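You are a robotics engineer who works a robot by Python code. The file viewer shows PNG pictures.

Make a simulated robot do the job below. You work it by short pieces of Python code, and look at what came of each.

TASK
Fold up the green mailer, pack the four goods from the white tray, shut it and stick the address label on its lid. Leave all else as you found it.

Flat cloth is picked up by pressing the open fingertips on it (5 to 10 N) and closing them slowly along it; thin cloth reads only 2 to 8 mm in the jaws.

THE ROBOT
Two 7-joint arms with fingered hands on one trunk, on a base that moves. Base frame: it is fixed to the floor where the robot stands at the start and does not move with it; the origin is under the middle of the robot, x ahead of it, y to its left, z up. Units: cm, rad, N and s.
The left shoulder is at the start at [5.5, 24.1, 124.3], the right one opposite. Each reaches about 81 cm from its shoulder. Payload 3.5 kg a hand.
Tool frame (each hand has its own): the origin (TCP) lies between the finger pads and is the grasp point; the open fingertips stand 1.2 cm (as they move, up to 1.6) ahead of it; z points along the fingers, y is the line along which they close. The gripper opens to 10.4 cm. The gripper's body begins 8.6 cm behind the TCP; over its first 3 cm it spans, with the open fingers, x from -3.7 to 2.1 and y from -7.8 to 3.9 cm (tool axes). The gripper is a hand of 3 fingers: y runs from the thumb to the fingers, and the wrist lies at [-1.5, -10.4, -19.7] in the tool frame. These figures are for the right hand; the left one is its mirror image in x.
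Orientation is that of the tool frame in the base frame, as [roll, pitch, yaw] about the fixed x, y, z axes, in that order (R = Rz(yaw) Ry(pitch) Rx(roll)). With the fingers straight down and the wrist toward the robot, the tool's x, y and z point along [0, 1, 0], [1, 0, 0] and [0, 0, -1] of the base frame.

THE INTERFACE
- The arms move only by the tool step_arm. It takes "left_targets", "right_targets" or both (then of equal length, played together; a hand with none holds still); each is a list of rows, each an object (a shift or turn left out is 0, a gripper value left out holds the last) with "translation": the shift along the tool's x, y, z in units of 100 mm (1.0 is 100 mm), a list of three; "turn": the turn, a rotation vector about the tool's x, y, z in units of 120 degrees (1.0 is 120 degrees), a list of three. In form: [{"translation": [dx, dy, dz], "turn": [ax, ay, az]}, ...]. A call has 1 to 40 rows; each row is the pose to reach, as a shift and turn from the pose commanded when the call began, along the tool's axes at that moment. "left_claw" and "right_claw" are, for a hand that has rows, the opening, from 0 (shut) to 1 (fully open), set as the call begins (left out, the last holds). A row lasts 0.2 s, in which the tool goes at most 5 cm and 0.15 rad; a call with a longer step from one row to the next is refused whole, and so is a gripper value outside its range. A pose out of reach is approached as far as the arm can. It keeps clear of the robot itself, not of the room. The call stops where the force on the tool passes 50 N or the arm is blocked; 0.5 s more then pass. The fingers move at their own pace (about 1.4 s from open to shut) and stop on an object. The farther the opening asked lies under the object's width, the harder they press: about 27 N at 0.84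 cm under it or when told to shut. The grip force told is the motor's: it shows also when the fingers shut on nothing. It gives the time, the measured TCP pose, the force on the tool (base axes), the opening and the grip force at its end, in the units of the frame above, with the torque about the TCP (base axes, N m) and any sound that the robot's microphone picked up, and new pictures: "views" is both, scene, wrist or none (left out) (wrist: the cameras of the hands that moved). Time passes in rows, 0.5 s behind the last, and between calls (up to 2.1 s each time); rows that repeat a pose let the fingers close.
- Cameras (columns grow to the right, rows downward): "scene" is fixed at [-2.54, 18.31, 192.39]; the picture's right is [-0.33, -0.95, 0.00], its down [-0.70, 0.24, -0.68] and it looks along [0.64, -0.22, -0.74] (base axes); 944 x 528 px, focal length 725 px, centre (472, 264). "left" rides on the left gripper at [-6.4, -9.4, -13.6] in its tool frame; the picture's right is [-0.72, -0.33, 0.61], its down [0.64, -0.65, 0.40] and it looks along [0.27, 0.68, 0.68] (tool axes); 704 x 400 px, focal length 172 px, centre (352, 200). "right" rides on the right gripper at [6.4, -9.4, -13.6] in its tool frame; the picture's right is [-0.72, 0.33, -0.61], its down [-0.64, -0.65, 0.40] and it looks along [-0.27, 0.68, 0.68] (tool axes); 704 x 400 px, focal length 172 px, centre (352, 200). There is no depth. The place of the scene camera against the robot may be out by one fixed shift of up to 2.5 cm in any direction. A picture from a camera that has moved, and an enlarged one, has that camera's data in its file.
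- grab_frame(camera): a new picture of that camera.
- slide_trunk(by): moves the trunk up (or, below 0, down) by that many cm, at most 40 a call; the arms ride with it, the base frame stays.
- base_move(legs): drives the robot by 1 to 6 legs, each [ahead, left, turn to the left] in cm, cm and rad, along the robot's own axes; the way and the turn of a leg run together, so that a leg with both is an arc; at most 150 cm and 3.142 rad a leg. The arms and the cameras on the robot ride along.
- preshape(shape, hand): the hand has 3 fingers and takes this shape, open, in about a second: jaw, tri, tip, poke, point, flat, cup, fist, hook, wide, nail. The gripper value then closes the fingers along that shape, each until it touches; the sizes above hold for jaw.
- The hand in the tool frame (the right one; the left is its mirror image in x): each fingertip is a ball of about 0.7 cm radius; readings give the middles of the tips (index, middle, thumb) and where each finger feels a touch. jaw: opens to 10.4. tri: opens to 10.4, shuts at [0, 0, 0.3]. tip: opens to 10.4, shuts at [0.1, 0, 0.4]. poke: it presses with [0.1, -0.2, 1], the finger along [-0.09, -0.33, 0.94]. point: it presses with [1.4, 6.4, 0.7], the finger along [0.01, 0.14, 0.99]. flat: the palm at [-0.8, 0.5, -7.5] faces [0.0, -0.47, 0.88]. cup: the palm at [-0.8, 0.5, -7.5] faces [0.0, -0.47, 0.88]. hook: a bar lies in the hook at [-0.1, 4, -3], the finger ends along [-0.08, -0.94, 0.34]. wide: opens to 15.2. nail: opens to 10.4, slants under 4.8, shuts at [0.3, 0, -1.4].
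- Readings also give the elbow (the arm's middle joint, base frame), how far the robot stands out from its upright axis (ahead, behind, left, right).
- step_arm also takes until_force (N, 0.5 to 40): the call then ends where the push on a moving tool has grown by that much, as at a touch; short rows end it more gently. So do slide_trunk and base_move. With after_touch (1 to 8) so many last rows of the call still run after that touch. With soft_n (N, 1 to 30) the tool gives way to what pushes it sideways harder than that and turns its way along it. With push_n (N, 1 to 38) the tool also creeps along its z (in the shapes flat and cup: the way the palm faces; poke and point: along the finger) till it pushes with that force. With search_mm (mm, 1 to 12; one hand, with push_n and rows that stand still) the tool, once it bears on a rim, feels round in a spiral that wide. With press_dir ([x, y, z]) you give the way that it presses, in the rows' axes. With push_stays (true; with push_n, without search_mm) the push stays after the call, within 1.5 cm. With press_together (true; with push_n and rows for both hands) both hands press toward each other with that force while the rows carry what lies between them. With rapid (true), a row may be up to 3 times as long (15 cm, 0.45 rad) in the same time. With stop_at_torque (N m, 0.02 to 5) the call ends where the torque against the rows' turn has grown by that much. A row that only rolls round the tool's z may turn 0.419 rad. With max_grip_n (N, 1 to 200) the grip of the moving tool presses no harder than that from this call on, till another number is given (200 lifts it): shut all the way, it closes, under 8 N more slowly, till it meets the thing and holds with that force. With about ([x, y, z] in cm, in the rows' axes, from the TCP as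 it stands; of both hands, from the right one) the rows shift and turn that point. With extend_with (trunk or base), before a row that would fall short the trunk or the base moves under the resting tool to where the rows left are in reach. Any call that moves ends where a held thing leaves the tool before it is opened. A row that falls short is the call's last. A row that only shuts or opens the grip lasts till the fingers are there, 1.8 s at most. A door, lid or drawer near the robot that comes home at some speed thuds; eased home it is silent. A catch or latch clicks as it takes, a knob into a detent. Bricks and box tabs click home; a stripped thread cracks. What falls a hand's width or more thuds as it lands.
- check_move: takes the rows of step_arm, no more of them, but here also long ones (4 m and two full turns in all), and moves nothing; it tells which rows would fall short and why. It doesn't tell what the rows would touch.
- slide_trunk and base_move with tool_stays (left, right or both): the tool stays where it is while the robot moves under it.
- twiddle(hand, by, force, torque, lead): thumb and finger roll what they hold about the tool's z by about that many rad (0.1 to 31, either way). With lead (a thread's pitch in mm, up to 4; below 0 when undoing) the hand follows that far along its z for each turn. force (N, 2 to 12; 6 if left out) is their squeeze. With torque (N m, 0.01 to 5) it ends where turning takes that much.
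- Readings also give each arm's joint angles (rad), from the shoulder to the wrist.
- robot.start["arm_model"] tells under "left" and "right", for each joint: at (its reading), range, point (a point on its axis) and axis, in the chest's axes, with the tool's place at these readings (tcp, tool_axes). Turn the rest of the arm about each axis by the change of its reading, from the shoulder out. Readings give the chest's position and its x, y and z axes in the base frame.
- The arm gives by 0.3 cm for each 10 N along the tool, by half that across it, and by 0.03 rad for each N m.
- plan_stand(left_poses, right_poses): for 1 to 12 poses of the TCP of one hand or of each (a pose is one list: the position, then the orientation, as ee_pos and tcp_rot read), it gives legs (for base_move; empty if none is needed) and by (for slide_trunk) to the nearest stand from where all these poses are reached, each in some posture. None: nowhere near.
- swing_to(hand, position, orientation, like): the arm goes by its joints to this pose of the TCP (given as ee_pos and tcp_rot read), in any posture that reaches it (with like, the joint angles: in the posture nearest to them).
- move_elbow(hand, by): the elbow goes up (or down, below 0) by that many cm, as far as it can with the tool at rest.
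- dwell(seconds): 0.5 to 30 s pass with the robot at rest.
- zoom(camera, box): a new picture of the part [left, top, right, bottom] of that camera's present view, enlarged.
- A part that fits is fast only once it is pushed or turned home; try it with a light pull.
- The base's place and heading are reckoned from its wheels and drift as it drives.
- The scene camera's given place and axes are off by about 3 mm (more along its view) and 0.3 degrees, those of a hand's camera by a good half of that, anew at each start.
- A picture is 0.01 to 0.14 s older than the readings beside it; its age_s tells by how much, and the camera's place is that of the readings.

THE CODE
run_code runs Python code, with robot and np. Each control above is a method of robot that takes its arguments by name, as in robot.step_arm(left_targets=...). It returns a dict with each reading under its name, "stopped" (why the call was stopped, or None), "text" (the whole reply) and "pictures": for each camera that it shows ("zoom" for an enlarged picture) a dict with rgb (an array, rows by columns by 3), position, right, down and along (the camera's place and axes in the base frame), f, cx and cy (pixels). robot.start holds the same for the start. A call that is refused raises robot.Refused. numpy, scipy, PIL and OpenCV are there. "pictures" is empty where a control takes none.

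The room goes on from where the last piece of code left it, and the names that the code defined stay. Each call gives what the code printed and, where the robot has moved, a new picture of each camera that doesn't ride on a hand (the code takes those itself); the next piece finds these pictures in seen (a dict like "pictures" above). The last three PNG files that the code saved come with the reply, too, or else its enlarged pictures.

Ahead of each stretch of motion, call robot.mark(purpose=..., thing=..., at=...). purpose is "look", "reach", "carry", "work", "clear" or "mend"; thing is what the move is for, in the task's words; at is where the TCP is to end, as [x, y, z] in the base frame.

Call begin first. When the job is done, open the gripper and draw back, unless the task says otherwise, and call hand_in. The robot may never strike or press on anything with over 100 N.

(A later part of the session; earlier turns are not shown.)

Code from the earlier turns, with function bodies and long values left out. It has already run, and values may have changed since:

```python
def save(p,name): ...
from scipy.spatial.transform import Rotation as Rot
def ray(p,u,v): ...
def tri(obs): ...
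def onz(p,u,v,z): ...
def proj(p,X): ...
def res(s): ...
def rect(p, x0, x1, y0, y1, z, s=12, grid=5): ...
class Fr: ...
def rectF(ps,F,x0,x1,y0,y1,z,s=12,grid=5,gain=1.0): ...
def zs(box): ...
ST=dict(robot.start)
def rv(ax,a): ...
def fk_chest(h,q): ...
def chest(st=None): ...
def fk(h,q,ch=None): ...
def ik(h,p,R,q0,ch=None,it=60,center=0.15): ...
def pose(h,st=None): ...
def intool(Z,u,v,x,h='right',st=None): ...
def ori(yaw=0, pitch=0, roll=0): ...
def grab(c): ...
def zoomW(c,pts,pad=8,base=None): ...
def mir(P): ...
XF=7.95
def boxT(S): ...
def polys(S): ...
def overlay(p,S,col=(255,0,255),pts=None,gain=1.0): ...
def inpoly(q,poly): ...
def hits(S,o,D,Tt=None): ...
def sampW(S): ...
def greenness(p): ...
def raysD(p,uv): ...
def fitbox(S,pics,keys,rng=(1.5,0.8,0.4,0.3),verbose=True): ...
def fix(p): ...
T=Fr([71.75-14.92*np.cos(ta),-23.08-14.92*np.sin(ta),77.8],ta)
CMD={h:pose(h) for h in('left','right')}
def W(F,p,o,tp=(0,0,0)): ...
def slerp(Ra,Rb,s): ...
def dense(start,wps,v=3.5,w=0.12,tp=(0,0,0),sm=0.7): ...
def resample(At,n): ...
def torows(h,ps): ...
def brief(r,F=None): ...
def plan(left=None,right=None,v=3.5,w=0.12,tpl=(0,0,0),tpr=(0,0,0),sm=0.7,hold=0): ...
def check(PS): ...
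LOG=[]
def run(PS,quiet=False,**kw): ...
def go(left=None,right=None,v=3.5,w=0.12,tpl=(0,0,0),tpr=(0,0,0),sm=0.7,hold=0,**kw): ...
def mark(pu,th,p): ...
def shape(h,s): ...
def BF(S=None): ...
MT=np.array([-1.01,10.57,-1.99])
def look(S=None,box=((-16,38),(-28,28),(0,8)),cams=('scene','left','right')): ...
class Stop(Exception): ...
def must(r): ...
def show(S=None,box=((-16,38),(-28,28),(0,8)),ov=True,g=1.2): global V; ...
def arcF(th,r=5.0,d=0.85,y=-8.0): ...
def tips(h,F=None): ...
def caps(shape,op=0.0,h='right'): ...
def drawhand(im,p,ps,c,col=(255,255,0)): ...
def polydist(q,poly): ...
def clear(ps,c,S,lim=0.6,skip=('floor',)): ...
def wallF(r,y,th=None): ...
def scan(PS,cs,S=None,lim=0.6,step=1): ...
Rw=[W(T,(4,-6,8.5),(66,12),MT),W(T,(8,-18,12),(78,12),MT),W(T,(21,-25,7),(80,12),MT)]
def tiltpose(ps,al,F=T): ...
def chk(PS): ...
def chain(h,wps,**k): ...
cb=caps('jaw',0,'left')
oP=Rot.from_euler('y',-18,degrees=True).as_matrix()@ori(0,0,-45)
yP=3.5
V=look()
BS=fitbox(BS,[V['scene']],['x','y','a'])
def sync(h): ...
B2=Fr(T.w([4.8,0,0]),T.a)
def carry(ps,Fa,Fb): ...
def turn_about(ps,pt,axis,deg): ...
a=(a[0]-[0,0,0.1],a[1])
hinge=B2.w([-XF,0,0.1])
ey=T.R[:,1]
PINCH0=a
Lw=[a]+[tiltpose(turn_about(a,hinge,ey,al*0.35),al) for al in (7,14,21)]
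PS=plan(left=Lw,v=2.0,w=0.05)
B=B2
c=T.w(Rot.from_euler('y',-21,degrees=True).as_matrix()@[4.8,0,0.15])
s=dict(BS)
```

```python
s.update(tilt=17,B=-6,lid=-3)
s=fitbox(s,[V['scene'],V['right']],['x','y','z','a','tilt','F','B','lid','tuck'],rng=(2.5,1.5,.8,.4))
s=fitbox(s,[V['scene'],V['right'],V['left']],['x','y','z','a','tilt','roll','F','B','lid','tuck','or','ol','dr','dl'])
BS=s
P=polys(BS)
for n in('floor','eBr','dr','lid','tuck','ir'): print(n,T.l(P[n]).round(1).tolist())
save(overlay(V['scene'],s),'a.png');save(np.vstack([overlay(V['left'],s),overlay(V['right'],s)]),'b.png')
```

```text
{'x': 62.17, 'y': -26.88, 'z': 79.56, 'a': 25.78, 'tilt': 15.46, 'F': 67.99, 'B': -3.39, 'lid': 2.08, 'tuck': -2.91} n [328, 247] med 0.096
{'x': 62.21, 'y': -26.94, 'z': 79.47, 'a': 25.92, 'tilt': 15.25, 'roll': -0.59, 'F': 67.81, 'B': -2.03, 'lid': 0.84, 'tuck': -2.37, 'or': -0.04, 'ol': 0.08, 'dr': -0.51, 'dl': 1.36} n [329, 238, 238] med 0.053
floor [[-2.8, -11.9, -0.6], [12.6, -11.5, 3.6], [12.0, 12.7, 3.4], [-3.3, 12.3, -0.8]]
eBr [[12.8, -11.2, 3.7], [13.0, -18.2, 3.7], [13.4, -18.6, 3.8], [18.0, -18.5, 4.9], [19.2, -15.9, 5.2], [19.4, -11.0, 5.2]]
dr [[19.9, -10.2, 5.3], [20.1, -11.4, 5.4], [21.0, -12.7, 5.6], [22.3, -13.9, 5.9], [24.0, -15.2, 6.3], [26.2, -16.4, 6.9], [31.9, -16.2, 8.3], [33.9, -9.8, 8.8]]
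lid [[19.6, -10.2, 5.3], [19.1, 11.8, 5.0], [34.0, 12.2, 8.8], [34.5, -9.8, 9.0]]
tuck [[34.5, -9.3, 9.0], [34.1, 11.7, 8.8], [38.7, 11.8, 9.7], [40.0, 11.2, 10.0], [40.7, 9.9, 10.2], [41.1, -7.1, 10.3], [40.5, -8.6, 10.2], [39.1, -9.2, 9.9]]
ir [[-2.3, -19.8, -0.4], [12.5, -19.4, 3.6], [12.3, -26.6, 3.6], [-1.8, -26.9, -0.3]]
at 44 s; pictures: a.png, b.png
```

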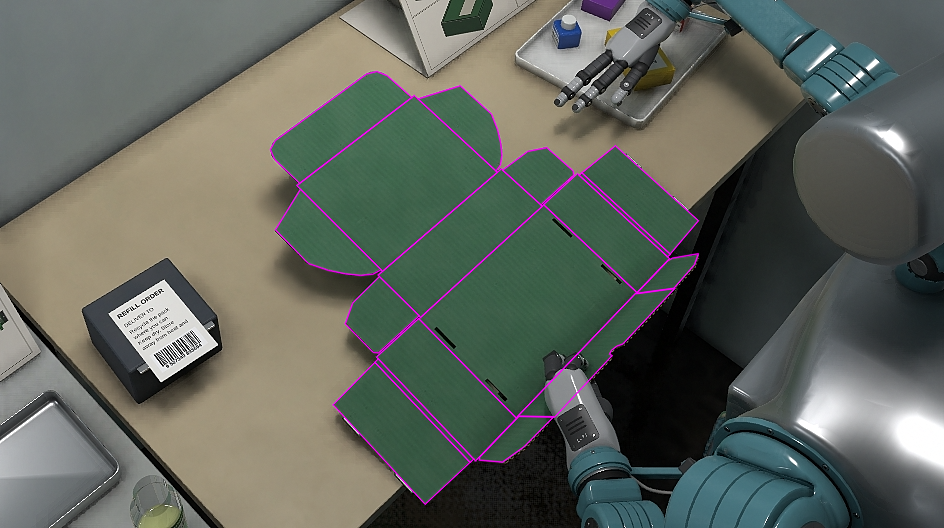

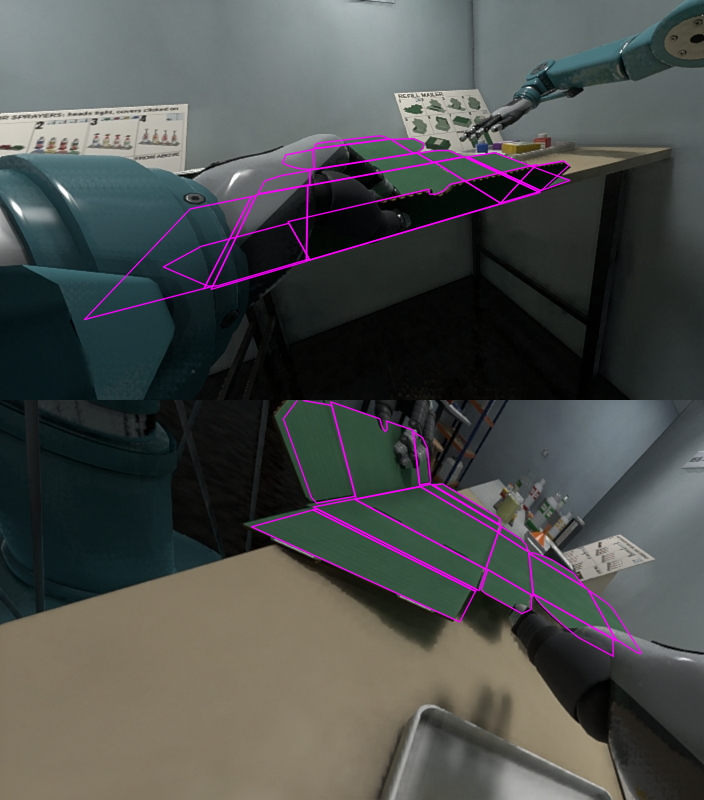

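```python
TT=np.array([3.98,5.63,-4.73])
B=Fr(T.w([4.9,0.4,0]),np.radians(25.85))
def arcB(th,r=5.6,d=1.0,y=-9.0):
    t=np.radians(th);return np.array([XF+r*np.cos(t)+d*np.sin(t),y,0.15+r*np.sin(t)-d*np.cos(t)])
cf=caps('flat')
Rw=[W(B,(13.0,-24.5,5.0),(84,13),TT),W(B,(13.0,-20,3.1),(86,14),TT),W(B,(13.0,-9.3,3.05),(87,15),TT)]
PS=plan(right=Rw,tpr=TT,v=2.5)
print(chk(PS));scan(PS,{'right':cf})
Sf={**BS,'x':B.o[0],'y':B.o[1],'z':78.2,'a':25.85,'tilt':0,'roll':0,'lid':0,'tuck':0,'dr':0,'dl':0,'or':0,'ol':0}
for th in (40,60,80,100,120,135,150,158):
    ps=W(B,arcB(th),(88+(th-40)*0.07,15),TT)
    print(th,clear(ps,cf,{**Sf,'B':th},1.0),ik('right',*ps,ST['right_joint angles'])[1:])
for xh,yh,o in [(-2.5,-7,(-40,30,5)),(-2.5,-7,(-50,30,5)),(-2.5,-7,(-60,30,5)),(-2.5,-7,(-45,22,0))]:
    ps=W(B,(xh,yh,1.2),o)
    print(o,chk(chain('left',[PINCH0,W(B,(-10,5,11),oP),W(B,(xh-1,yh+3,10),o),ps])),clear(ps,cb,{**Sf,'F':70},1.0))
```

```text
right hand would fall short: row 4, 5, 6 (row 4: the arm is stretched; short by 1.3 cm and 0.017 rad; another posture of the arm reaches the last pose
right 7 {'eBr': (0.5, 10)}
right 8 {'eBr': (0.1, 10), 'dr': (0.3, 0)}
right 9 {'eBr': (-0.3, 10), 'dr': (-0.8, 0)}
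right 10 {'eBr': (-0.3, 10), 'dr': (-1.0, 0)}
40 {'B': (0.1, 11), 'lid': (0.6, 11), 'eBr': (-0.1, 10), 'dr': (-0.4, 1), 'table': (0.6, 9)} (np.float64(1.464821375527116e-14), np.float64(5.407926492586247e-16), np.float64(0.480917888839133))
60 {'B': (0.1, 11), 'lid': (0.8, 11), 'eBr': (0.5, 11), 'dr': (0.9, 11)} (np.float64(3.8263897345803626e-14), np.float64(3.335303497558646e-16), np.float64(0.5895652519435681))
80 {'B': (0.1, 11), 'lid': (1.0, 11), 'eBr': (0.7, 11)} (np.float64(2.0097183471152322e-14), np.float64(3.1182322910730253e-16), np.float64(0.5904962656298869))
100 {'B': (0.1, 11), 'eBr': (0.9, 11)} (np.float64(2.1316282072803006e-14), np.float64(3.1011298098949025e-16), np.float64(0.5975609627312848))
120 {'B': (0.1, 11), 'eBr': (1.0, 11)} (np.float64(3.4809342861069267e-14), np.float64(3.739891895726797e-16), np.float64(0.6069761619797389))
135 {'B': (0.1, 11), 'eBr': (0.9, 11)} (np.float64(4.4938668397781776e-14), np.float64(5.401855578293063e-16), np.float64(0.6136551645311508))
150 {'B': (0.0, 9), 'eBr': (0.8, 11)} (np.float64(1.4210854715202004e-14), np.float64(5.4561075989911e-16), np.float64(0.6186532362887154))
158 {'B': (-0.4, 9), 'eBr': (0.7, 11), 'table': (0.8, 9)} (np.float64(1.4210854715202004e-14), np.float64(4.735699648570821e-16), np.float64(0.6202376368691445))
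(-40, 30, 5) left hand would fall short: row 4, 5, 6, 7, 8, 9, 10, 11 (row 4: joint 4 at its end (1 is at the shoulder); short by 3.2 cm and 0.017 rad; another pos {'F': (0.2, 2), 'table': (-0.2, 12)}
(-50, 30, 5) left hand would fall short: row 4, 5, 6, 7, 8, 9, 10 (row 4: joint 4 at its end (1 is at the shoulder); short by 2.9 cm and 0.017 rad; another posture {'F': (0.1, 2), 'table': (-0.2, 12)}
(-60, 30, 5) left hand would fall short: row 4, 5, 6, 7, 8, 9, 10 (row 4: joint 4 at its end (1 is at the shoulder); short by 2.8 cm and 0.017 rad; another posture {'F': (0.8, 2), 'table': (-0.2, 12)}
(-45, 22, 0) left hand would fall short: row 4, 5, 6, 7, 8, 9, 10 (row 4: joint 4 at its end (1 is at the shoulder); short by 3.0 cm and 0.017 rad; another posture {'table': (-0.2, 12)}
at 44 s; pictures: scene
```

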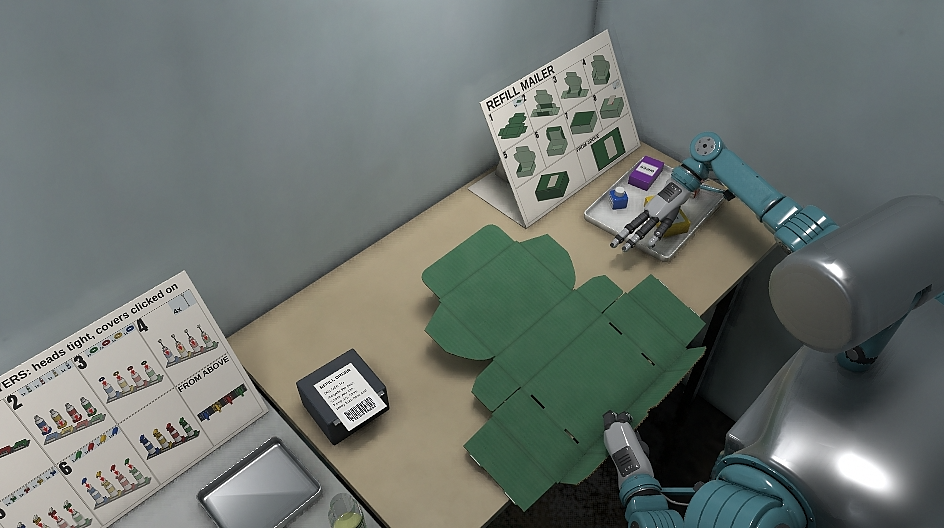

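```python
Rw=[W(B,(12.2,-24.5,5.0),(77,14),TT),W(B,(12.6,-20,3.1),(78,15),TT),W(B,(13.0,-9.3,3.05),(86,15),TT)]
PSr=plan(right=Rw,tpr=TT,v=2.5)
print(chk(PSr));scan(PSr,{'right':cf})
UN=turn_about(PINCH0,hinge,ey,8)
oH=(-50,28,5)
for o1,p1 in [(Rot.from_euler('y',-10,degrees=True).as_matrix()@ori(0,0,-45),(-9.3,2,9.3)),(Rot.from_euler('y',-10,degrees=True).as_matrix()@ori(-10,0,-50),(-9.3,2,9.3)),(ori(-20,20,-35),(-9.3,1,9.3))]:
    Lw=[UN,W(B,p1,o1),W(B,(-4.5,-2,9.8),(-50,28,-5)),W(B,(-2.5,-7,4),oH),W(B,(-2.5,-7,1.8),oH)]
    print(chk(chain('left',Lw)))
```

```text
every row is in reach
right 7 {'eBr': (0.2, 10)}
right 8 {'eBr': (-0.1, 10), 'dr': (0.5, 0)}
right 9 {'eBr': (-0.4, 10), 'dr': (-0.7, 0)}
right 10 {'eBr': (-0.4, 10), 'dr': (-1.0, 0)}
left hand would fall short: row 5, 6, 7, 8, 9 (row 5: joint 4 at its end (1 is at the shoulder); short by 3.0 cm and 0.017 rad; another posture of the
left hand would fall short: row 5, 6, 7 (row 5: joint 4 at its end (1 is at the shoulder); short by 1.6 cm and 0.052 rad; another posture of the arm r
left hand would fall short: row 5, 6, 7, 8 (row 5: joint 4 at its end (1 is at the shoulder); short by 3.3 cm and 0.105 rad; another posture of the ar
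at 44 s; pictures: scene
```

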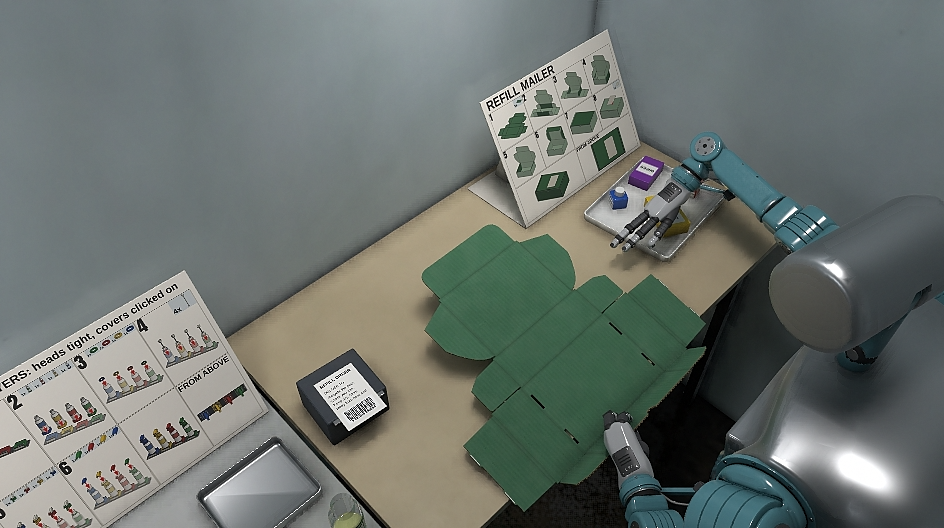

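```python
mark('reach','back wall of the mailer',Rw[-1][0])
r=must(run(PSr))
for o1,p1 in [(Rot.from_euler('y',-12,degrees=True).as_matrix()@ori(-5,0,-50),(-9.5,-3,9.3)),(Rot.from_euler('y',-12,degrees=True).as_matrix()@ori(-10,0,-50),(-9.5,-5,9.3))]:
    Lw=[UN,W(B,p1,o1),W(B,(-4.5,-6,9.8),(-50,28,-5)),W(B,(-2.5,-7,4),oH),W(B,(-2.5,-7,1.8),oH)]
    print(chk(chain('left',Lw)))
V=look();s=fitbox(BS,list(V.values()),['x','y','z','a','tilt','roll','F','B','lid','tuck','dr','eBr']);BS=s
show()
```

```text
t 46.8 stopped: None
left tcp [-5.64  3.88  2.32] err [0.07 0.22 0.09] rot 0.011 F [-1.14 -0.58  2.4 ] open 0.06 grip 27.2 q [-0.368, 0.436, -0.504, 2.335, -0.122, -0.239, 0.827]
   tips [[-5.24, 3.19, 2.86], [-4.45, 4.44, 1.99], [-6.05, 3.58, 1.85]]
right tcp [ 21.84 -13.01  -2.92] err [-0.07 -0.04  0.06] rot 0.002 F [-0.6  0.6 -0.4] open 0.0 grip 0.1 q [1.129, 0.199, -0.384, 0.611, 1.335, -1.436, -1.573]
   tips [[21.06, -4.54, 1.5], [23.26, -3.27, 1.63], [18.02, -8.57, 3.1]]
  > left_touch: [[-0.73, 0.09, 0.46], [1.02, 0.34, 0.34], [-0.06, -0.06, 0.18]]
  > right joints allow a turn about the tool's z of: [3.316, 0.0]
every row is in reach
every row is in reach
{'x': 62.28, 'y': -26.56, 'z': 79.64, 'a': 28.21, 'tilt': 18.31, 'roll': -1.02, 'F': 69.53, 'B': -2.69, 'lid': 0.16, 'tuck': -0.84, 'dr': 0.3, 'eBr': 2.05} n [323, 239, 201] med 0.08
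at 47 s; pictures: scene, a.png, b.png
```

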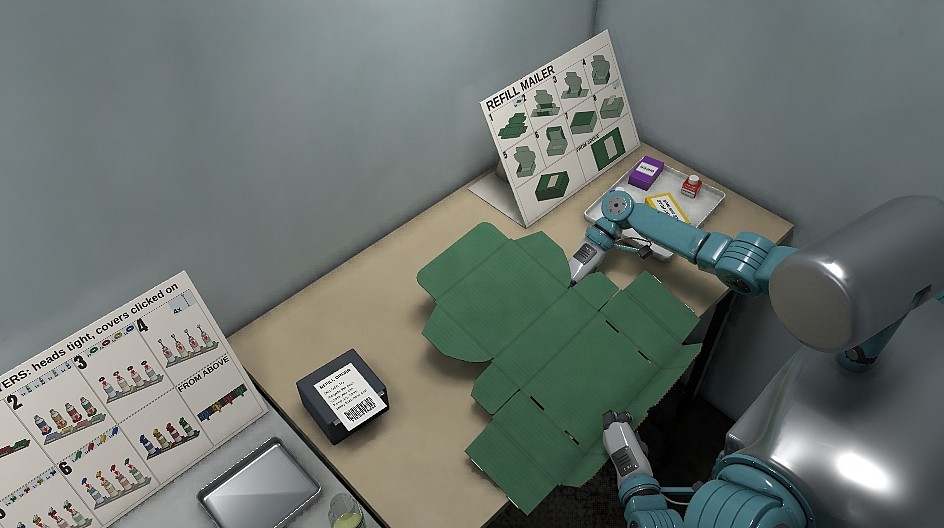

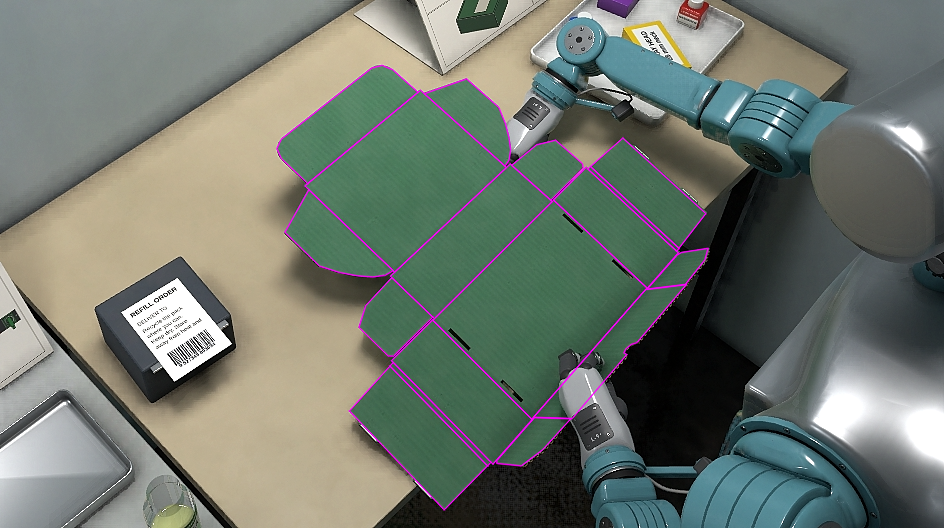

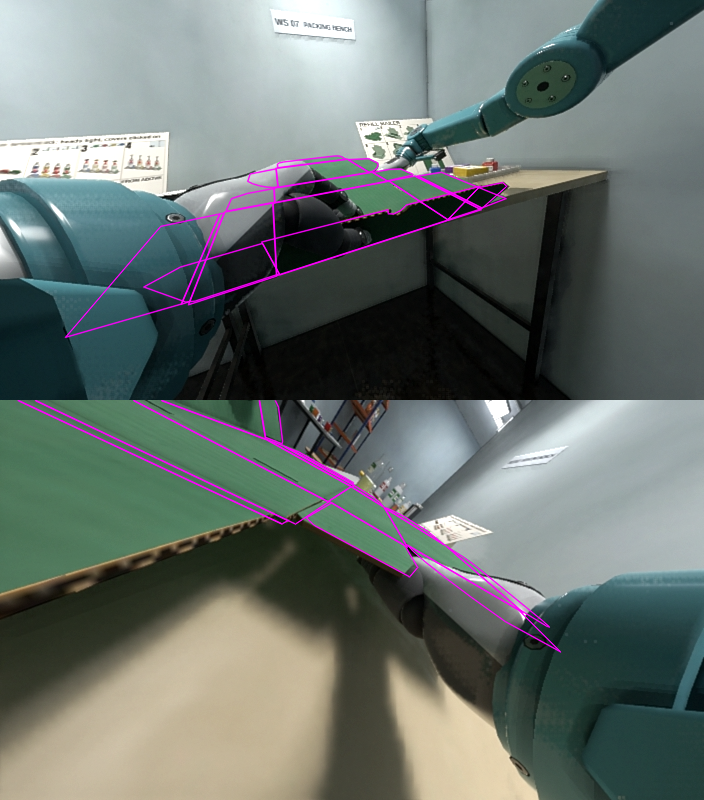

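```python
sync('left')
p,R=CMD['left'];pl=T.l(p);print(pl)
B=Fr(T.w([4.9,0.6,0]),np.radians(28.0))
oH=(-58,28,5)
o1=Rot.from_euler('y',-26,degrees=True).as_matrix()@ori(0,0,-47)
Lw=[(p+T.R@[-0.4,0,0.5],R)+(0.5,),W(T,(-8.0,0.5,6.0),o1),W(T,(-5.5,-2.5,8.0),Rot.from_euler('y',-20,degrees=True).as_matrix()@ori(-15,0,-42)),W(B,(-4.2,-6,8.0),(-50,28,-5)),W(B,(-2.5,-7.5,3.2),oH)]
PS=plan(left=Lw)
print(chk(PS));scan(PS,{'left':caps('jaw',2.6,'left')})
```

```text
[-5.61  3.87  2.27]
left hand would fall short: row 3, 4, 5, 6, 7, 8, 9, 10 (row 3: the arm would meet the robot's body; short by 3.1 cm and 0.052 rad; another posture of
left 0 {'F': (0.6, 0)}
at 47 s; pictures: scene
```

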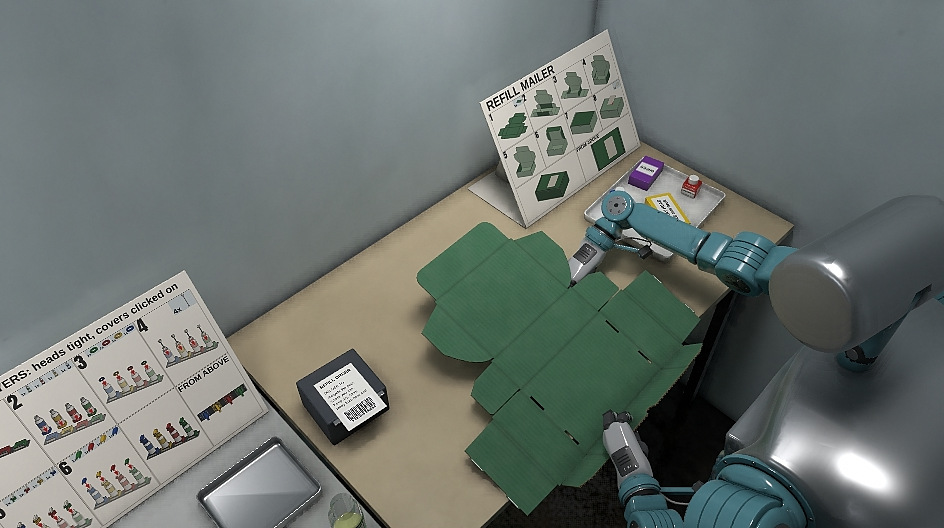

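```python
def oo(pit,roll,yaw=0): return Rot.from_euler('y',-pit,degrees=True).as_matrix()@ori(yaw,0,roll)
for pit in (18,10):
  for roll in (-47,-55):
    for yy in (3,0):
        Lw=[(p+T.R@[-0.3,0,0.4],R)+(0.5,),W(T,(-7.4,yy,5.8),oo(pit,roll)),W(T,(-5.0,yy-3,8.0),oo(pit-3,roll,-12)),W(B,(-4.2,-6,8.0),(-50,28,-5)),W(B,(-2.5,-7.5,3.2),oH)]
        PS=plan(left=Lw)
        print(pit,roll,yy,chk(PS),min([min([v[0] for v in clear(ps,caps('jaw',3.2,'left'),BS,2).values()]+[2]) for ps in PS['left']]))
```

```text
18 -47 3 left hand would fall short: row 2, 3, 4, 5, 6, 7, 8, 9, 10 (row 2: the arm would meet the robot's body; short by 0.6 cm and 0.017 rad; another posture 0.6
18 -47 0 left hand would fall short: row 2, 3, 4, 5, 6, 7, 8, 9, 10 (row 2: the arm would meet the robot's body; short by 0.8 cm and 0.035 rad; another posture 0.6
18 -55 3 left hand would fall short: row 3, 4, 5, 6, 7, 8, 9, 10 (row 3: the arm would meet the robot's body; short by 1.6 cm and 0.122 rad; another posture of 0.6
18 -55 0 left hand would fall short: row 2, 3, 4, 5, 6, 7, 8, 9, 10, 11, 12 (row 2: the arm would meet the robot's body; short by 0.4 cm and 0.017 rad; another 0.6
10 -47 3 left hand would fall short: row 2, 3, 4, 5, 6, 7, 8, 9, 10, 11, 12 (row 2: the arm would meet the robot's body; short by 0.4 cm and 0.017 rad; another 0.6
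10 -47 0 left hand would fall short: row 2, 3, 4, 5, 6, 7, 8, 9, 10, 11, 12 (row 2: the arm would meet the robot's body; short by 0.5 cm and 0.017 rad; another 0.6
10 -55 3 left hand would fall short: row 3, 4, 5, 6, 7, 8, 9, 10, 11, 12, 13, 14, 15 (row 3: the arm would meet the robot's body; short by 1.1 cm and 0.122 rad 0.6
10 -55 0 left hand would fall short: row 3, 4, 5, 6, 7, 8, 9, 10, 11, 12, 13, 14, 15 (row 3: the arm would meet the robot's body; short by 1.6 cm and 0.122 rad 0.6
at 47 s; pictures: scene
```

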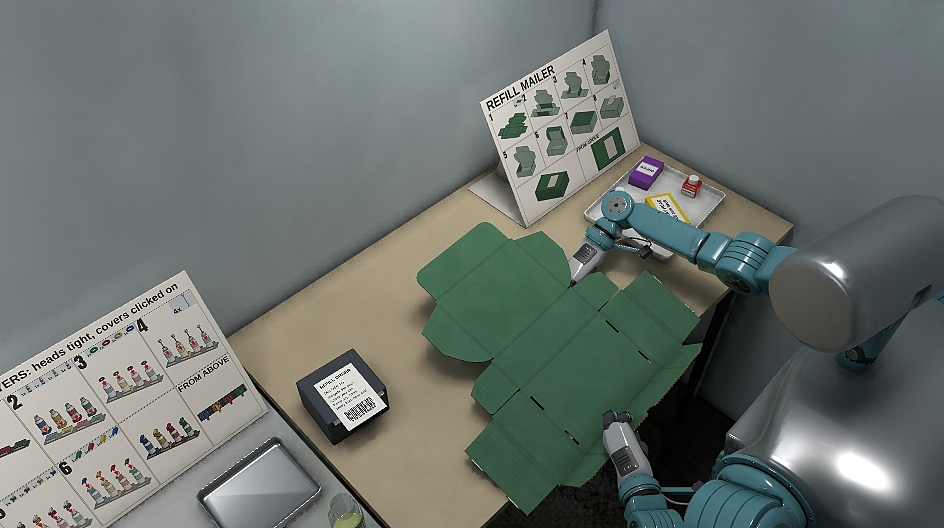

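```python
print(T.l(ST['left_elbow']),T.l(fk('left',ST['left_joint angles'])[2]),T.l(ST['chest position']))
hinge_now=boxT(BS)['floor'];hinge_now=hinge_now[0]@[-XF,3.5,0]+hinge_now[1];print(T.l(hinge_now))
for dz,fw in ((0.9,22),(0.5,25),(0,25)):
    U=turn_about(CMD['left'],hinge_now,ey,fw);U=(U[0]+[0,0,dz],U[1]);ul=T.l(U[0])
    for o1,p1 in [(oo(12,-50,-5),(-9.5,-3,9.0)),(oo(12,-47,-5),(-9.3,-1,8.8))]:
        Lw=[U,W(B,p1,o1),W(B,(-4.5,-6,9.3),(-50,28,-5)),W(B,(-2.5,-7.5,3.2),oH)]
        print(dz,fw,ul,chk(chain('left',Lw)))
```

```text
[-43.81  35.58   8.84] [[-30.72  17.47  33.96]
 [-30.79  24.17  33.96]
 [-35.27  27.94  27.06]
 [-43.89  35.51   9.1 ]
 [-36.55  30.18   6.8 ]
 [-21.46  18.81   7.97]
 [-17.    15.74   7.03]] [-32.5    0.1   34.36]
[-2.88  3.75 -0.99]
0.9 22 [-4.19  3.87  3.96] left hand would fall short: row 7, 8, 9 (row 7: the arm would meet the robot's body; short by 1.7 cm and 0.035 rad; another posture of the arm reaches
0.9 22 [-4.19  3.87  3.96] left hand would fall short: row 6, 8 (row 6: joint 4 at its end (1 is at the shoulder); short by 3.2 cm and 0.035 rad; another posture of the arm reac
0.5 25 [-3.98  3.87  3.62] left hand would fall short: row 7, 8, 9 (row 7: the arm would meet the robot's body; short by 1.1 cm and 0.017 rad; another posture of the arm reaches
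0.5 25 [-3.98  3.87  3.62] left hand would fall short: row 6, 7 (row 6: joint 4 at its end (1 is at the shoulder); short by 2.2 cm and 0.035 rad; another posture of the arm reac
0 25 [-3.98  3.87  3.12] left hand would fall short: row 7, 8, 9 (row 7: the arm would meet the robot's body; short by 1.0 cm and 0.017 rad; another posture of the arm reaches
0 25 [-3.98  3.87  3.12] left hand would fall short: row 7, 8 (row 7: joint 4 at its end (1 is at the shoulder); short by 2.8 cm and 0.052 rad; another posture of the arm reac
at 47 s; pictures: scene
```

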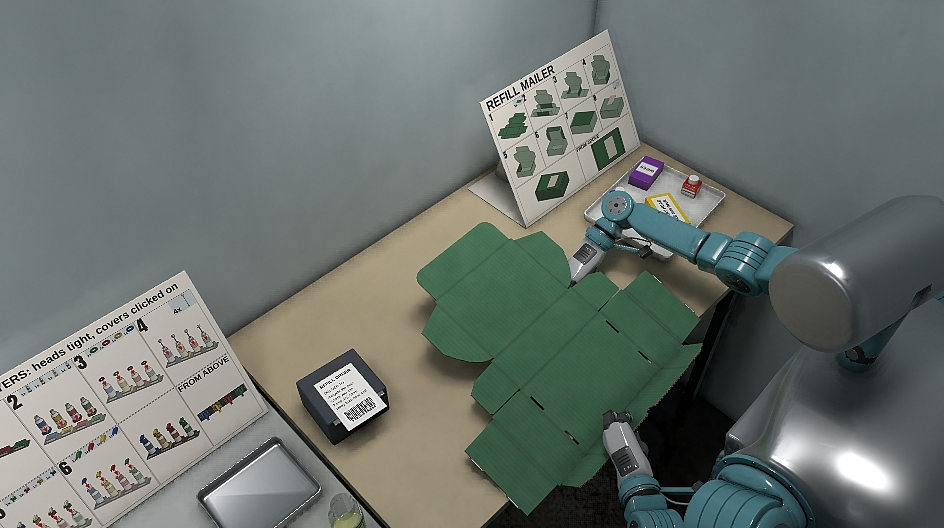

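```python
mark('reach','green mailer',B.w([-2.5,-7.5,1.5]))
r=robot.base_move(legs=[[-2.5,0,0.15]],tool_stays='both');ST.update(r);brief(r)
sync('left');sync('right')
p,R=CMD['left']
for pit,roll,yy in ((26,-47,0.5),(18,-47,3),(18,-50,0)):
    Lw=[(p+T.R@[-0.3,0,0.4],R)+(0.5,),W(T,(-7.8,yy,5.9),oo(pit,roll)),W(T,(-5.0,yy-3,8.0),oo(pit-3,roll,-12)),W(B,(-4.2,-6,8.0),(-50,28,-5)),W(B,(-2.5,-7.5,3.2),oH)]
    print(pit,roll,yy,chk(plan(left=Lw)))
V=look();BS=fitbox(BS,list(V.values()),['x','y','z','a','tilt','roll','F','B','lid'])
```

```text
t 48.6 stopped: None
left tcp [-5.9   3.92  2.4 ] err [-0.29  0.05  0.13] rot 0.016 F [-1.49  1.56  1.7 ] open 0.07 grip 27.0 q [-0.054, 0.456, -0.696, 2.227, -0.002, -0.342, 0.815]
   tips [[-5.51, 3.23, 2.94], [-4.72, 4.48, 2.07], [-6.32, 3.63, 1.93]]
right tcp [ 21.98 -12.99  -3.05] err [ 0.07 -0.02 -0.07] rot 0.006 F [-0.31  0.03 -1.2 ] open 0.0 grip 0.2 q [1.04, 0.37, -0.29, 0.726, 1.37, -1.459, -1.538]
   tips [[21.17, -4.52, 1.36], [23.36, -3.25, 1.5], [18.13, -8.56, 2.96]]
  > left_touch: [[-0.73, 0.22, 0.39], [0.97, 0.29, 0.33], [-0.22, -0.13, 0.16]]
26 -47 0.5 left hand would fall short: row 3, 4 (row 3: the arm would meet the robot's body; short by 1.9 cm and 0.035 rad; another posture of the arm reaches th
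18 -47 3 every row is in reach
18 -50 0 left hand would fall short: row 4 (row 4: the arm would meet the robot's body; short by 2.5 cm and 0.122 rad; another posture of the arm reaches the l
{'x': 62.05, 'y': -26.53, 'z': 79.65, 'a': 27.76, 'tilt': 17.84, 'roll': -1.13, 'F': 69.55, 'B': -1.37, 'lid': -0.19} n [325, 242, 208] med 0.077
at 49 s; pictures: scene, 226_zoom.png
```

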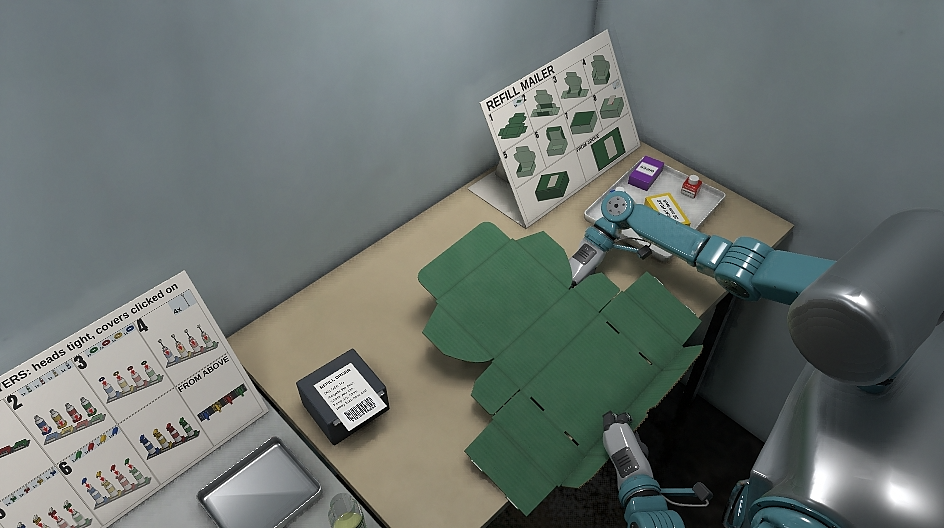

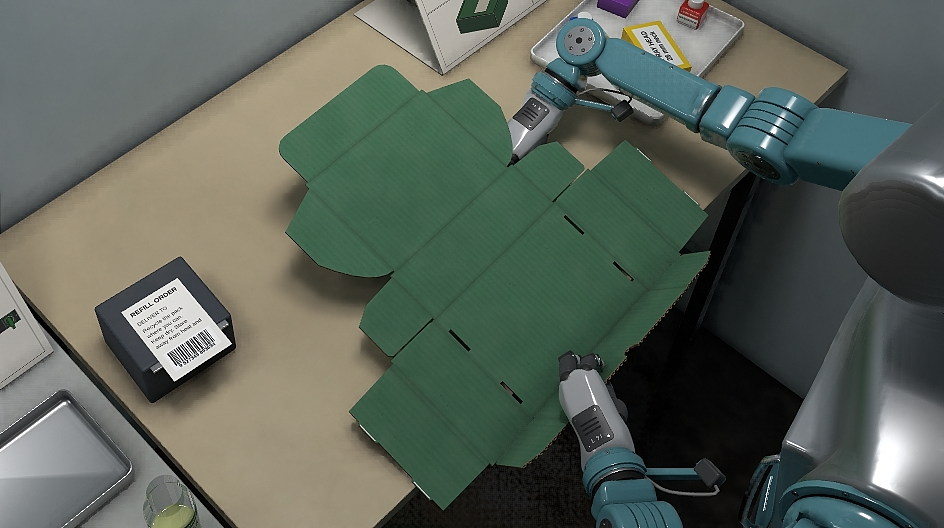

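```python
B=Fr(T.w([4.75,0.7,0]),np.radians(27.8))
Lw=[(p+T.R@[-0.3,0,0.4],R)+(0.5,),W(T,(-7.8,3,5.9),oo(18,-47)),W(T,(-5.0,0,8.0),oo(15,-47,-12))]
mark('reach','green mailer',B.w([-2.0,-7.5,1.5]))
r=must(go(left=Lw,left_claw=0.33,quiet=True))
Lw=[W(B,(-4.2,-6,8.0),(-50,28,-5)),W(B,(-2.0,-7.5,3.4),oH)]
r=must(go(left=Lw,left_claw=0.0))
V=look();BS=fitbox(BS,list(V.values()),['x','y','z','a','tilt','roll','F','B','lid']);print(T.l([BS['x'],BS['y'],BS['z']]))
show()
```

```text
t 52.3 stopped: None
left tcp [ 2.49 -1.98  1.98] err [-0.71  4.92 -1.42] rot 0.239 F [-5.02  6.35  4.8 ] open 0.36 grip 26.7 q [0.536, 0.325, -1.061, 2.019, -0.031, -0.703, 0.351]
   tips [[2.33, -2.54, 1.82], [2.92, -0.93, 1.98], [1.52, -1.42, 1.02]]
right tcp [ 21.63 -13.01  -2.84] err [-0.35 -0.03  0.21] rot 0.026 F [ 3.17 -5.83 -0.4 ] open 0.0 grip 0.1 q [1.061, 0.367, -0.29, 0.684, 1.377, -1.48, -1.567]
   tips [[20.71, -4.62, 1.69], [22.88, -3.31, 1.82], [17.76, -8.73, 3.26]]
  > left_touch: [[-0.97, -0.01, 0.49], [1.22, -0.71, 0.62], [-0.24, -1.16, 0.31]]
  > left joints allow a turn about the tool's z of: [5.411, -0.524]
{'x': 63.92, 'y': -25.92, 'z': 80.47, 'a': 25.41, 'tilt': 16.96, 'roll': -3.6, 'F': -44.5, 'B': -0.21, 'lid': -4.86} n [48, 63, 60] med 0.127
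[6.62 0.66 2.4 ]
at 52 s; pictures: scene, a.png, b.png
```

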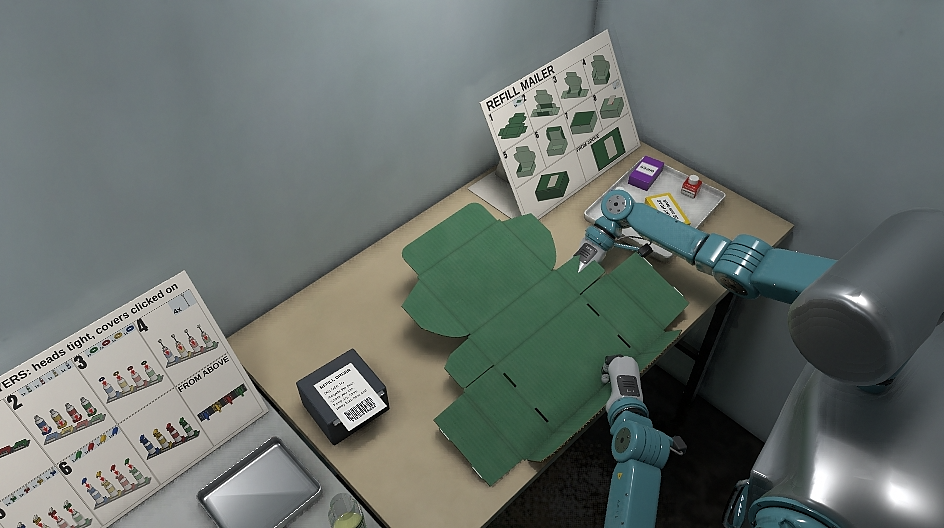

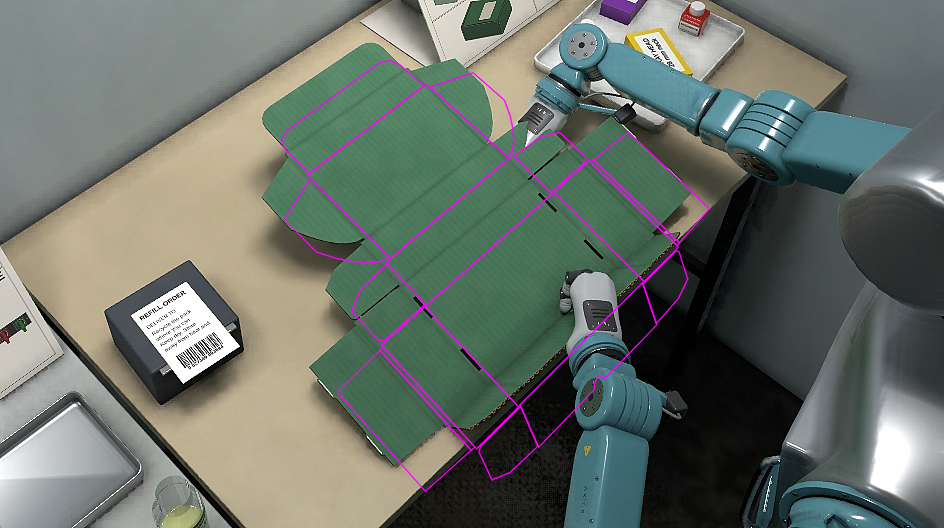

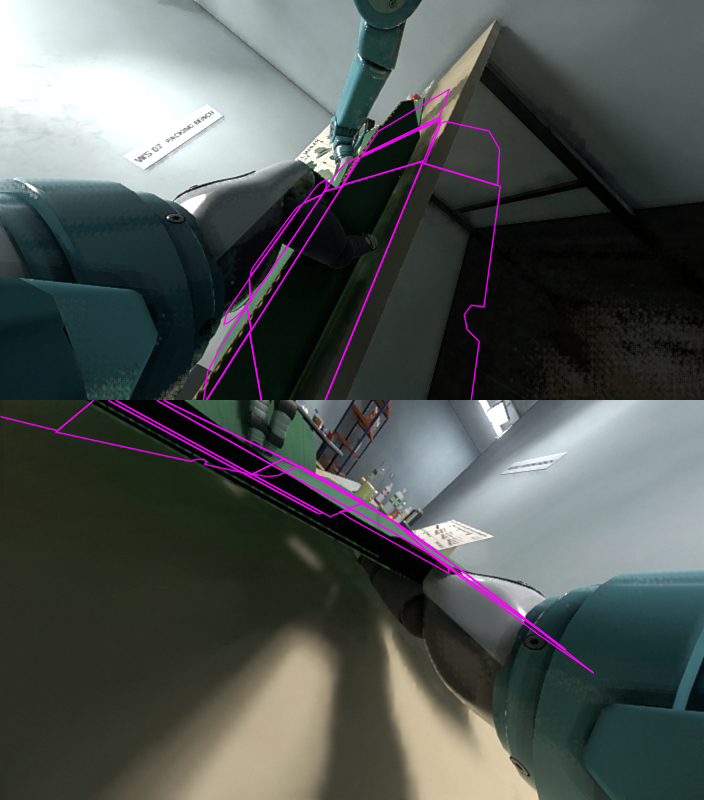

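```python
for r_ in LOG[-2:]:
    print(r_['t'],T.l(r_['left_ee_pos']),r_['left_opening'],r_['left_grasp_force'],r_['left_wrist_force'],r_['left_joint angles'],[l for l in r_['text'].split('\n') if l.split(':')[0] not in robot.start])
c=T.w([10,1,2.4]);s=dict(BS);s.update(x=c[0],y=c[1],z=c[2],a=24,tilt=17,roll=0,F=70,B=0,lid=0)
s=fitbox(s,[V['scene']],['x','y','a'],rng=(3,2,1))
s=fitbox(s,[V['scene']],['x','y','z','a','tilt','roll','F','B','lid','or','eBr'],rng=(2,1.5,.8,.4));print(T.l([s['x'],s['y'],s['z']]))
save(overlay(V['scene'],s),'a.png');save(np.vstack([overlay(V['left'],s,gain=1.6),overlay(V['right'],s,gain=1.6)]),'b.png')
save(zs([560,215,700,320]),'c.png')
```

```text
49.9 [-7.5   3.14  5.08] 3.17 0.1 [-0.4, 0.3, -0.3] [-0.005, 0.454, -0.71, 2.386, 0.105, -0.654, 0.871] ["left hand out of reach, approached as far as the arm can: row 4 (row 4: the arm would meet the robot's body; short by 0.6 cm and 0.035 rad)", "left joints allow a turn about the tool's z of: [4.014, 0.0]"]
52.3 [ 2.49 -1.98  1.98] 0.36 26.7 [-7.2, 3.7, 4.8] [0.536, 0.325, -1.061, 2.019, -0.031, -0.703, 0.351] ['left_touch: [[-0.97, -0.01, 0.49], [1.22, -0.71, 0.62], [-0.24, -1.16, 0.31]]', "left joints allow a turn about the tool's z of: [5.411, -0.524]"]
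{'x': 67.07, 'y': -23.57, 'a': 24.14} n [288] med 0.122
{'x': 66.75, 'y': -23.61, 'z': 81.45, 'a': 24.04, 'tilt': 16.99, 'roll': -2.4, 'F': 70.46, 'B': -4.97, 'lid': 2.97, 'or': 6.71, 'eBr': 8.08} n [320] med 0.046
[10.14  1.59  3.38]
at 52 s; pictures: a.png, b.png, c.png
```

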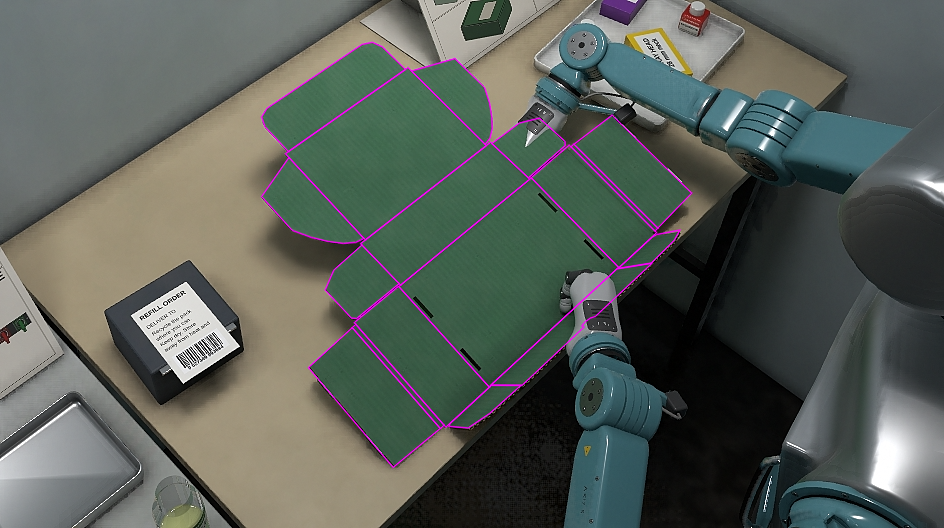

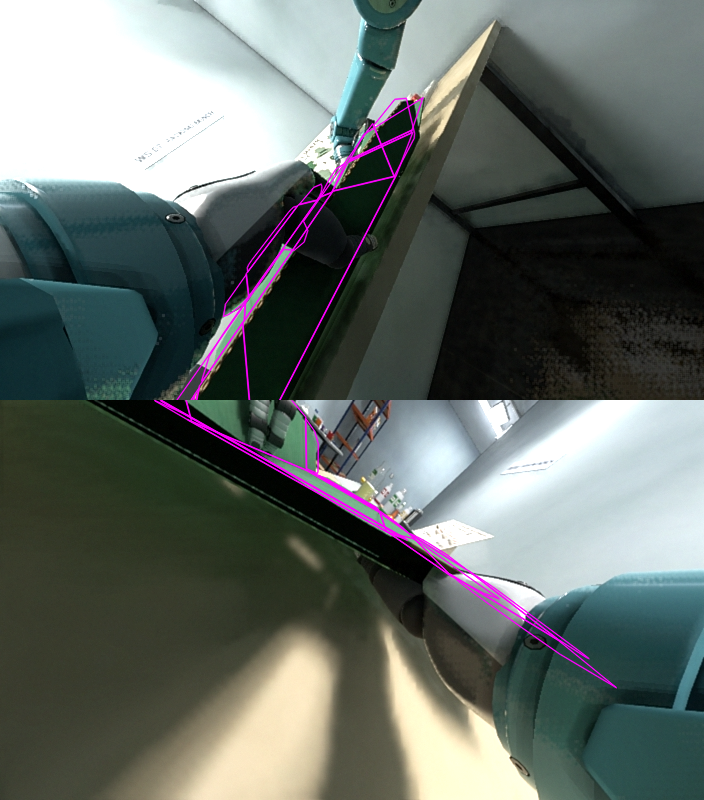

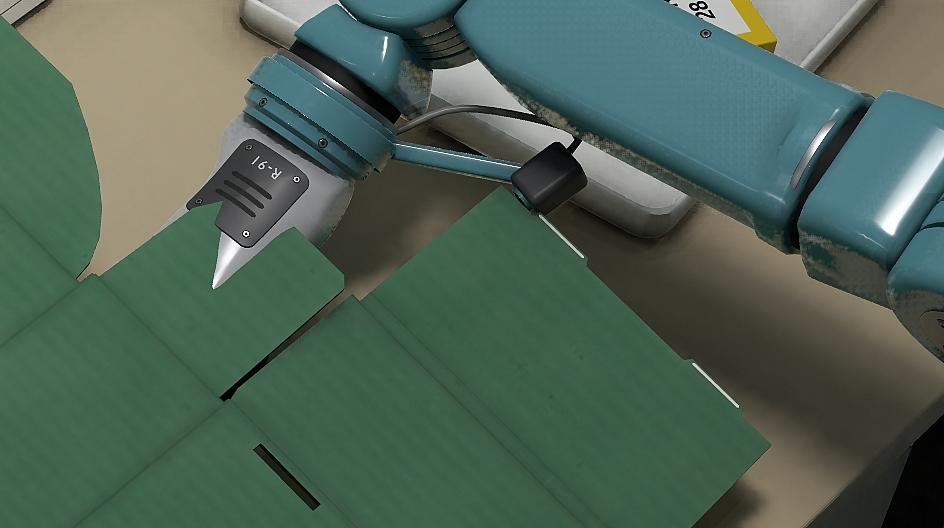

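```python
def must(r):
    if r['stopped']: raise Stop(r['stopped'])
    if 'out of reach' in r['text'] or 'fell short' in r['text'] or 'falls short' in r['text']:
        sync('left');sync('right');raise Stop([l for l in r['text'].split('\n') if l.split(':')[0] not in robot.start])
    return r
BS=s;sync('left')
Ra,ta_=boxT(BS)['floor'];c=T.w([4.8,1.0,1.7]);St={**BS,'x':c[0],'y':c[1],'z':c[2],'a':25.5,'tilt':17.8,'roll':-1,'or':0,'eBr':2,'B':-2,'lid':0};Rb,tb=boxT(St)['floor']
p,R=pose('left');G=(Rb@Ra.T@(p-ta_)+tb,Rb@Ra.T@R);print(T.l(G[0]),T.R.T@G[1])
print(T.l(CMD['left'][0]))
Ld=[(p+T.R@[-3,0.2,0.2],slerp(R,G[1],0.5)),G]
B=Fr(T.w([4.9,1.0,0]),np.radians(25.5))
for up in ([-2.5,1.5,6.8],[-1.5,2.5,7.0],[-2,4,7]):
  for o2 in ((-55,25,0),(-65,22,0)):
    Lu=[(G[0]+T.R@np.array(up)*0.5,slerp(G[1],T.R@ori(*o2),0.3)),(G[0]+T.R@up,slerp(G[1],T.R@ori(*o2),0.7)),W(B,(-4.5,-4,8.2),o2)]
    ch=chain('left',Ld+Lu+[W(B,(-2.0,-7.5,3.4),oH)])
    CM=CMD['left'];CMD['left']=G;PU=plan(left=Lu);CMD['left']=CM
    print(up,o2,chk(ch),[min([v[0] for v in clear(ps,caps('jaw',4.5,'left'),St,2).values()]+[2]) for ps in PU['left']])
```

```text
[-2.72 -2.78  0.11] [[ 0.64  0.57  0.52]
 [ 0.75 -0.61 -0.25]
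 [ 0.17  0.55 -0.82]]
[ 2.62 -2.11  1.81]
[-2.5, 1.5, 6.8] (-55, 25, 0) every row is in reach [-0.8, -0.6, -0.5, 1.7, 2, 2]
[-2.5, 1.5, 6.8] (-65, 22, 0) every row is in reach [-0.8, -0.8, -0.6, 1.3, 2, 2]
[-1.5, 2.5, 7.0] (-55, 25, 0) every row is in reach [-0.9, -1.1, -0.0, 2, 2, 2]
[-1.5, 2.5, 7.0] (-65, 22, 0) every row is in reach [-0.9, -1.1, 0.0, 1.8, 2, 2]
[-2, 4, 7] (-55, 25, 0) every row is in reach [-0.8, -1.1, -0.1, 2, 2, 2]
[-2, 4, 7] (-65, 22, 0) every row is in reach [-0.8, -1.2, -0.6, 0.6, 2, 2, 2]
at 52 s; pictures: scene
```

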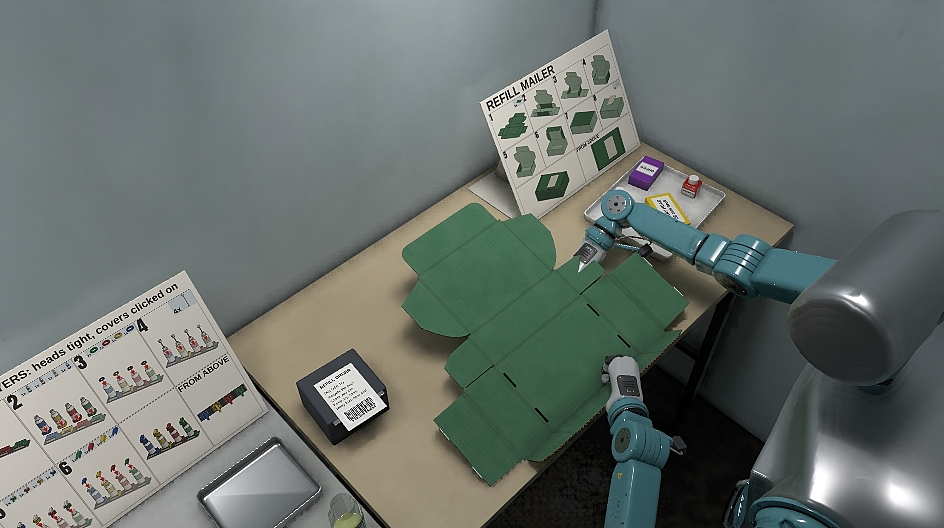

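```python
mark('mend','green mailer',G[0])
r=must(go(left=Ld,v=1.5))
V=look();BS=fitbox(St,list(V.values()),['x','y','z','a','tilt','roll','F','B','lid','or','eBr'],rng=(2.5,1.5,.8,.4));print(T.l([BS['x'],BS['y'],BS['z']]))
show()
sync('left');sync('right');G=CMD['left']
for up in ([-4,1.5,6.0],[-3.3,1.5,6.3]):
  for o2 in ((-55,22,0),(-60,15,0)):
    Lu=[(G[0]+T.R@np.array(up)*0.5,slerp(G[1],T.R@ori(*o2),0.3)),(G[0]+T.R@up,slerp(G[1],T.R@ori(*o2),0.7)),W(B,(-4.5,-4,8.2),o2)]
    PU=plan(left=Lu)
    print(up,o2,chk(PU),[min([v[0] for v in clear(ps,caps('jaw',4.5,'left'),BS,2).values()]+[2]) for ps in PU['left']])
```

```text
t 54.0 stopped: None
left tcp [-2.79 -2.7   0.36] err [-0.07  0.08  0.25] rot 0.004 F [-0.95  0.32  5.3 ] open 0.35 grip 27.2 q [0.344, 0.321, -1.093, 2.114, -0.271, -0.735, 0.375]
   tips [[-2.93, -3.27, 0.19], [-2.3, -1.85, 0.46], [-3.62, -2.09, -0.57]]
right tcp [ 21.84 -12.89  -3.07] err [-0.13  0.09 -0.02] rot 0.008 F [ 0.89  0.26 -0.2 ] open 0.0 grip 0.1 q [1.04, 0.37, -0.288, 0.728, 1.372, -1.459, -1.539]
   tips [[21.03, -4.44, 1.37], [23.22, -3.17, 1.51], [17.99, -8.48, 2.95]]
  > left_touch: [[-0.84, -0.03, 0.28], [1.37, -0.62, 0.68], [-0.11, -0.86, 0.11]]
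  > left joints allow a turn about the tool's z of: [4.363, -0.349]
{'x': 62.9, 'y': -27.2, 'z': 79.82, 'a': 18.12, 'tilt': 20.08, 'roll': 2.36, 'F': 71.6, 'B': -0.19, 'lid': 0.2, 'or': 1.18, 'eBr': 2.55} n [320, 165, 199] med 0.091
[ 5.16 -0.09  1.75]
[-4, 1.5, 6.0] (-55, 22, 0) every row is in reach [-0.5, 0.6, 0.4, 1.0, 2, 2]
[-4, 1.5, 6.0] (-60, 15, 0) every row is in reach [-0.6, 0.2, 0.4, 0.4, 1.6, 2, 2]
[-3.3, 1.5, 6.3] (-55, 22, 0) every row is in reach [-0.6, 0.1, -0.0, 1.3, 2, 2]
[-3.3, 1.5, 6.3] (-60, 15, 0) every row is in reach [-0.7, -0.1, -0.1, 0.2, 1.9, 2, 2]
at 54 s; pictures: scene, a.png, b.png
```

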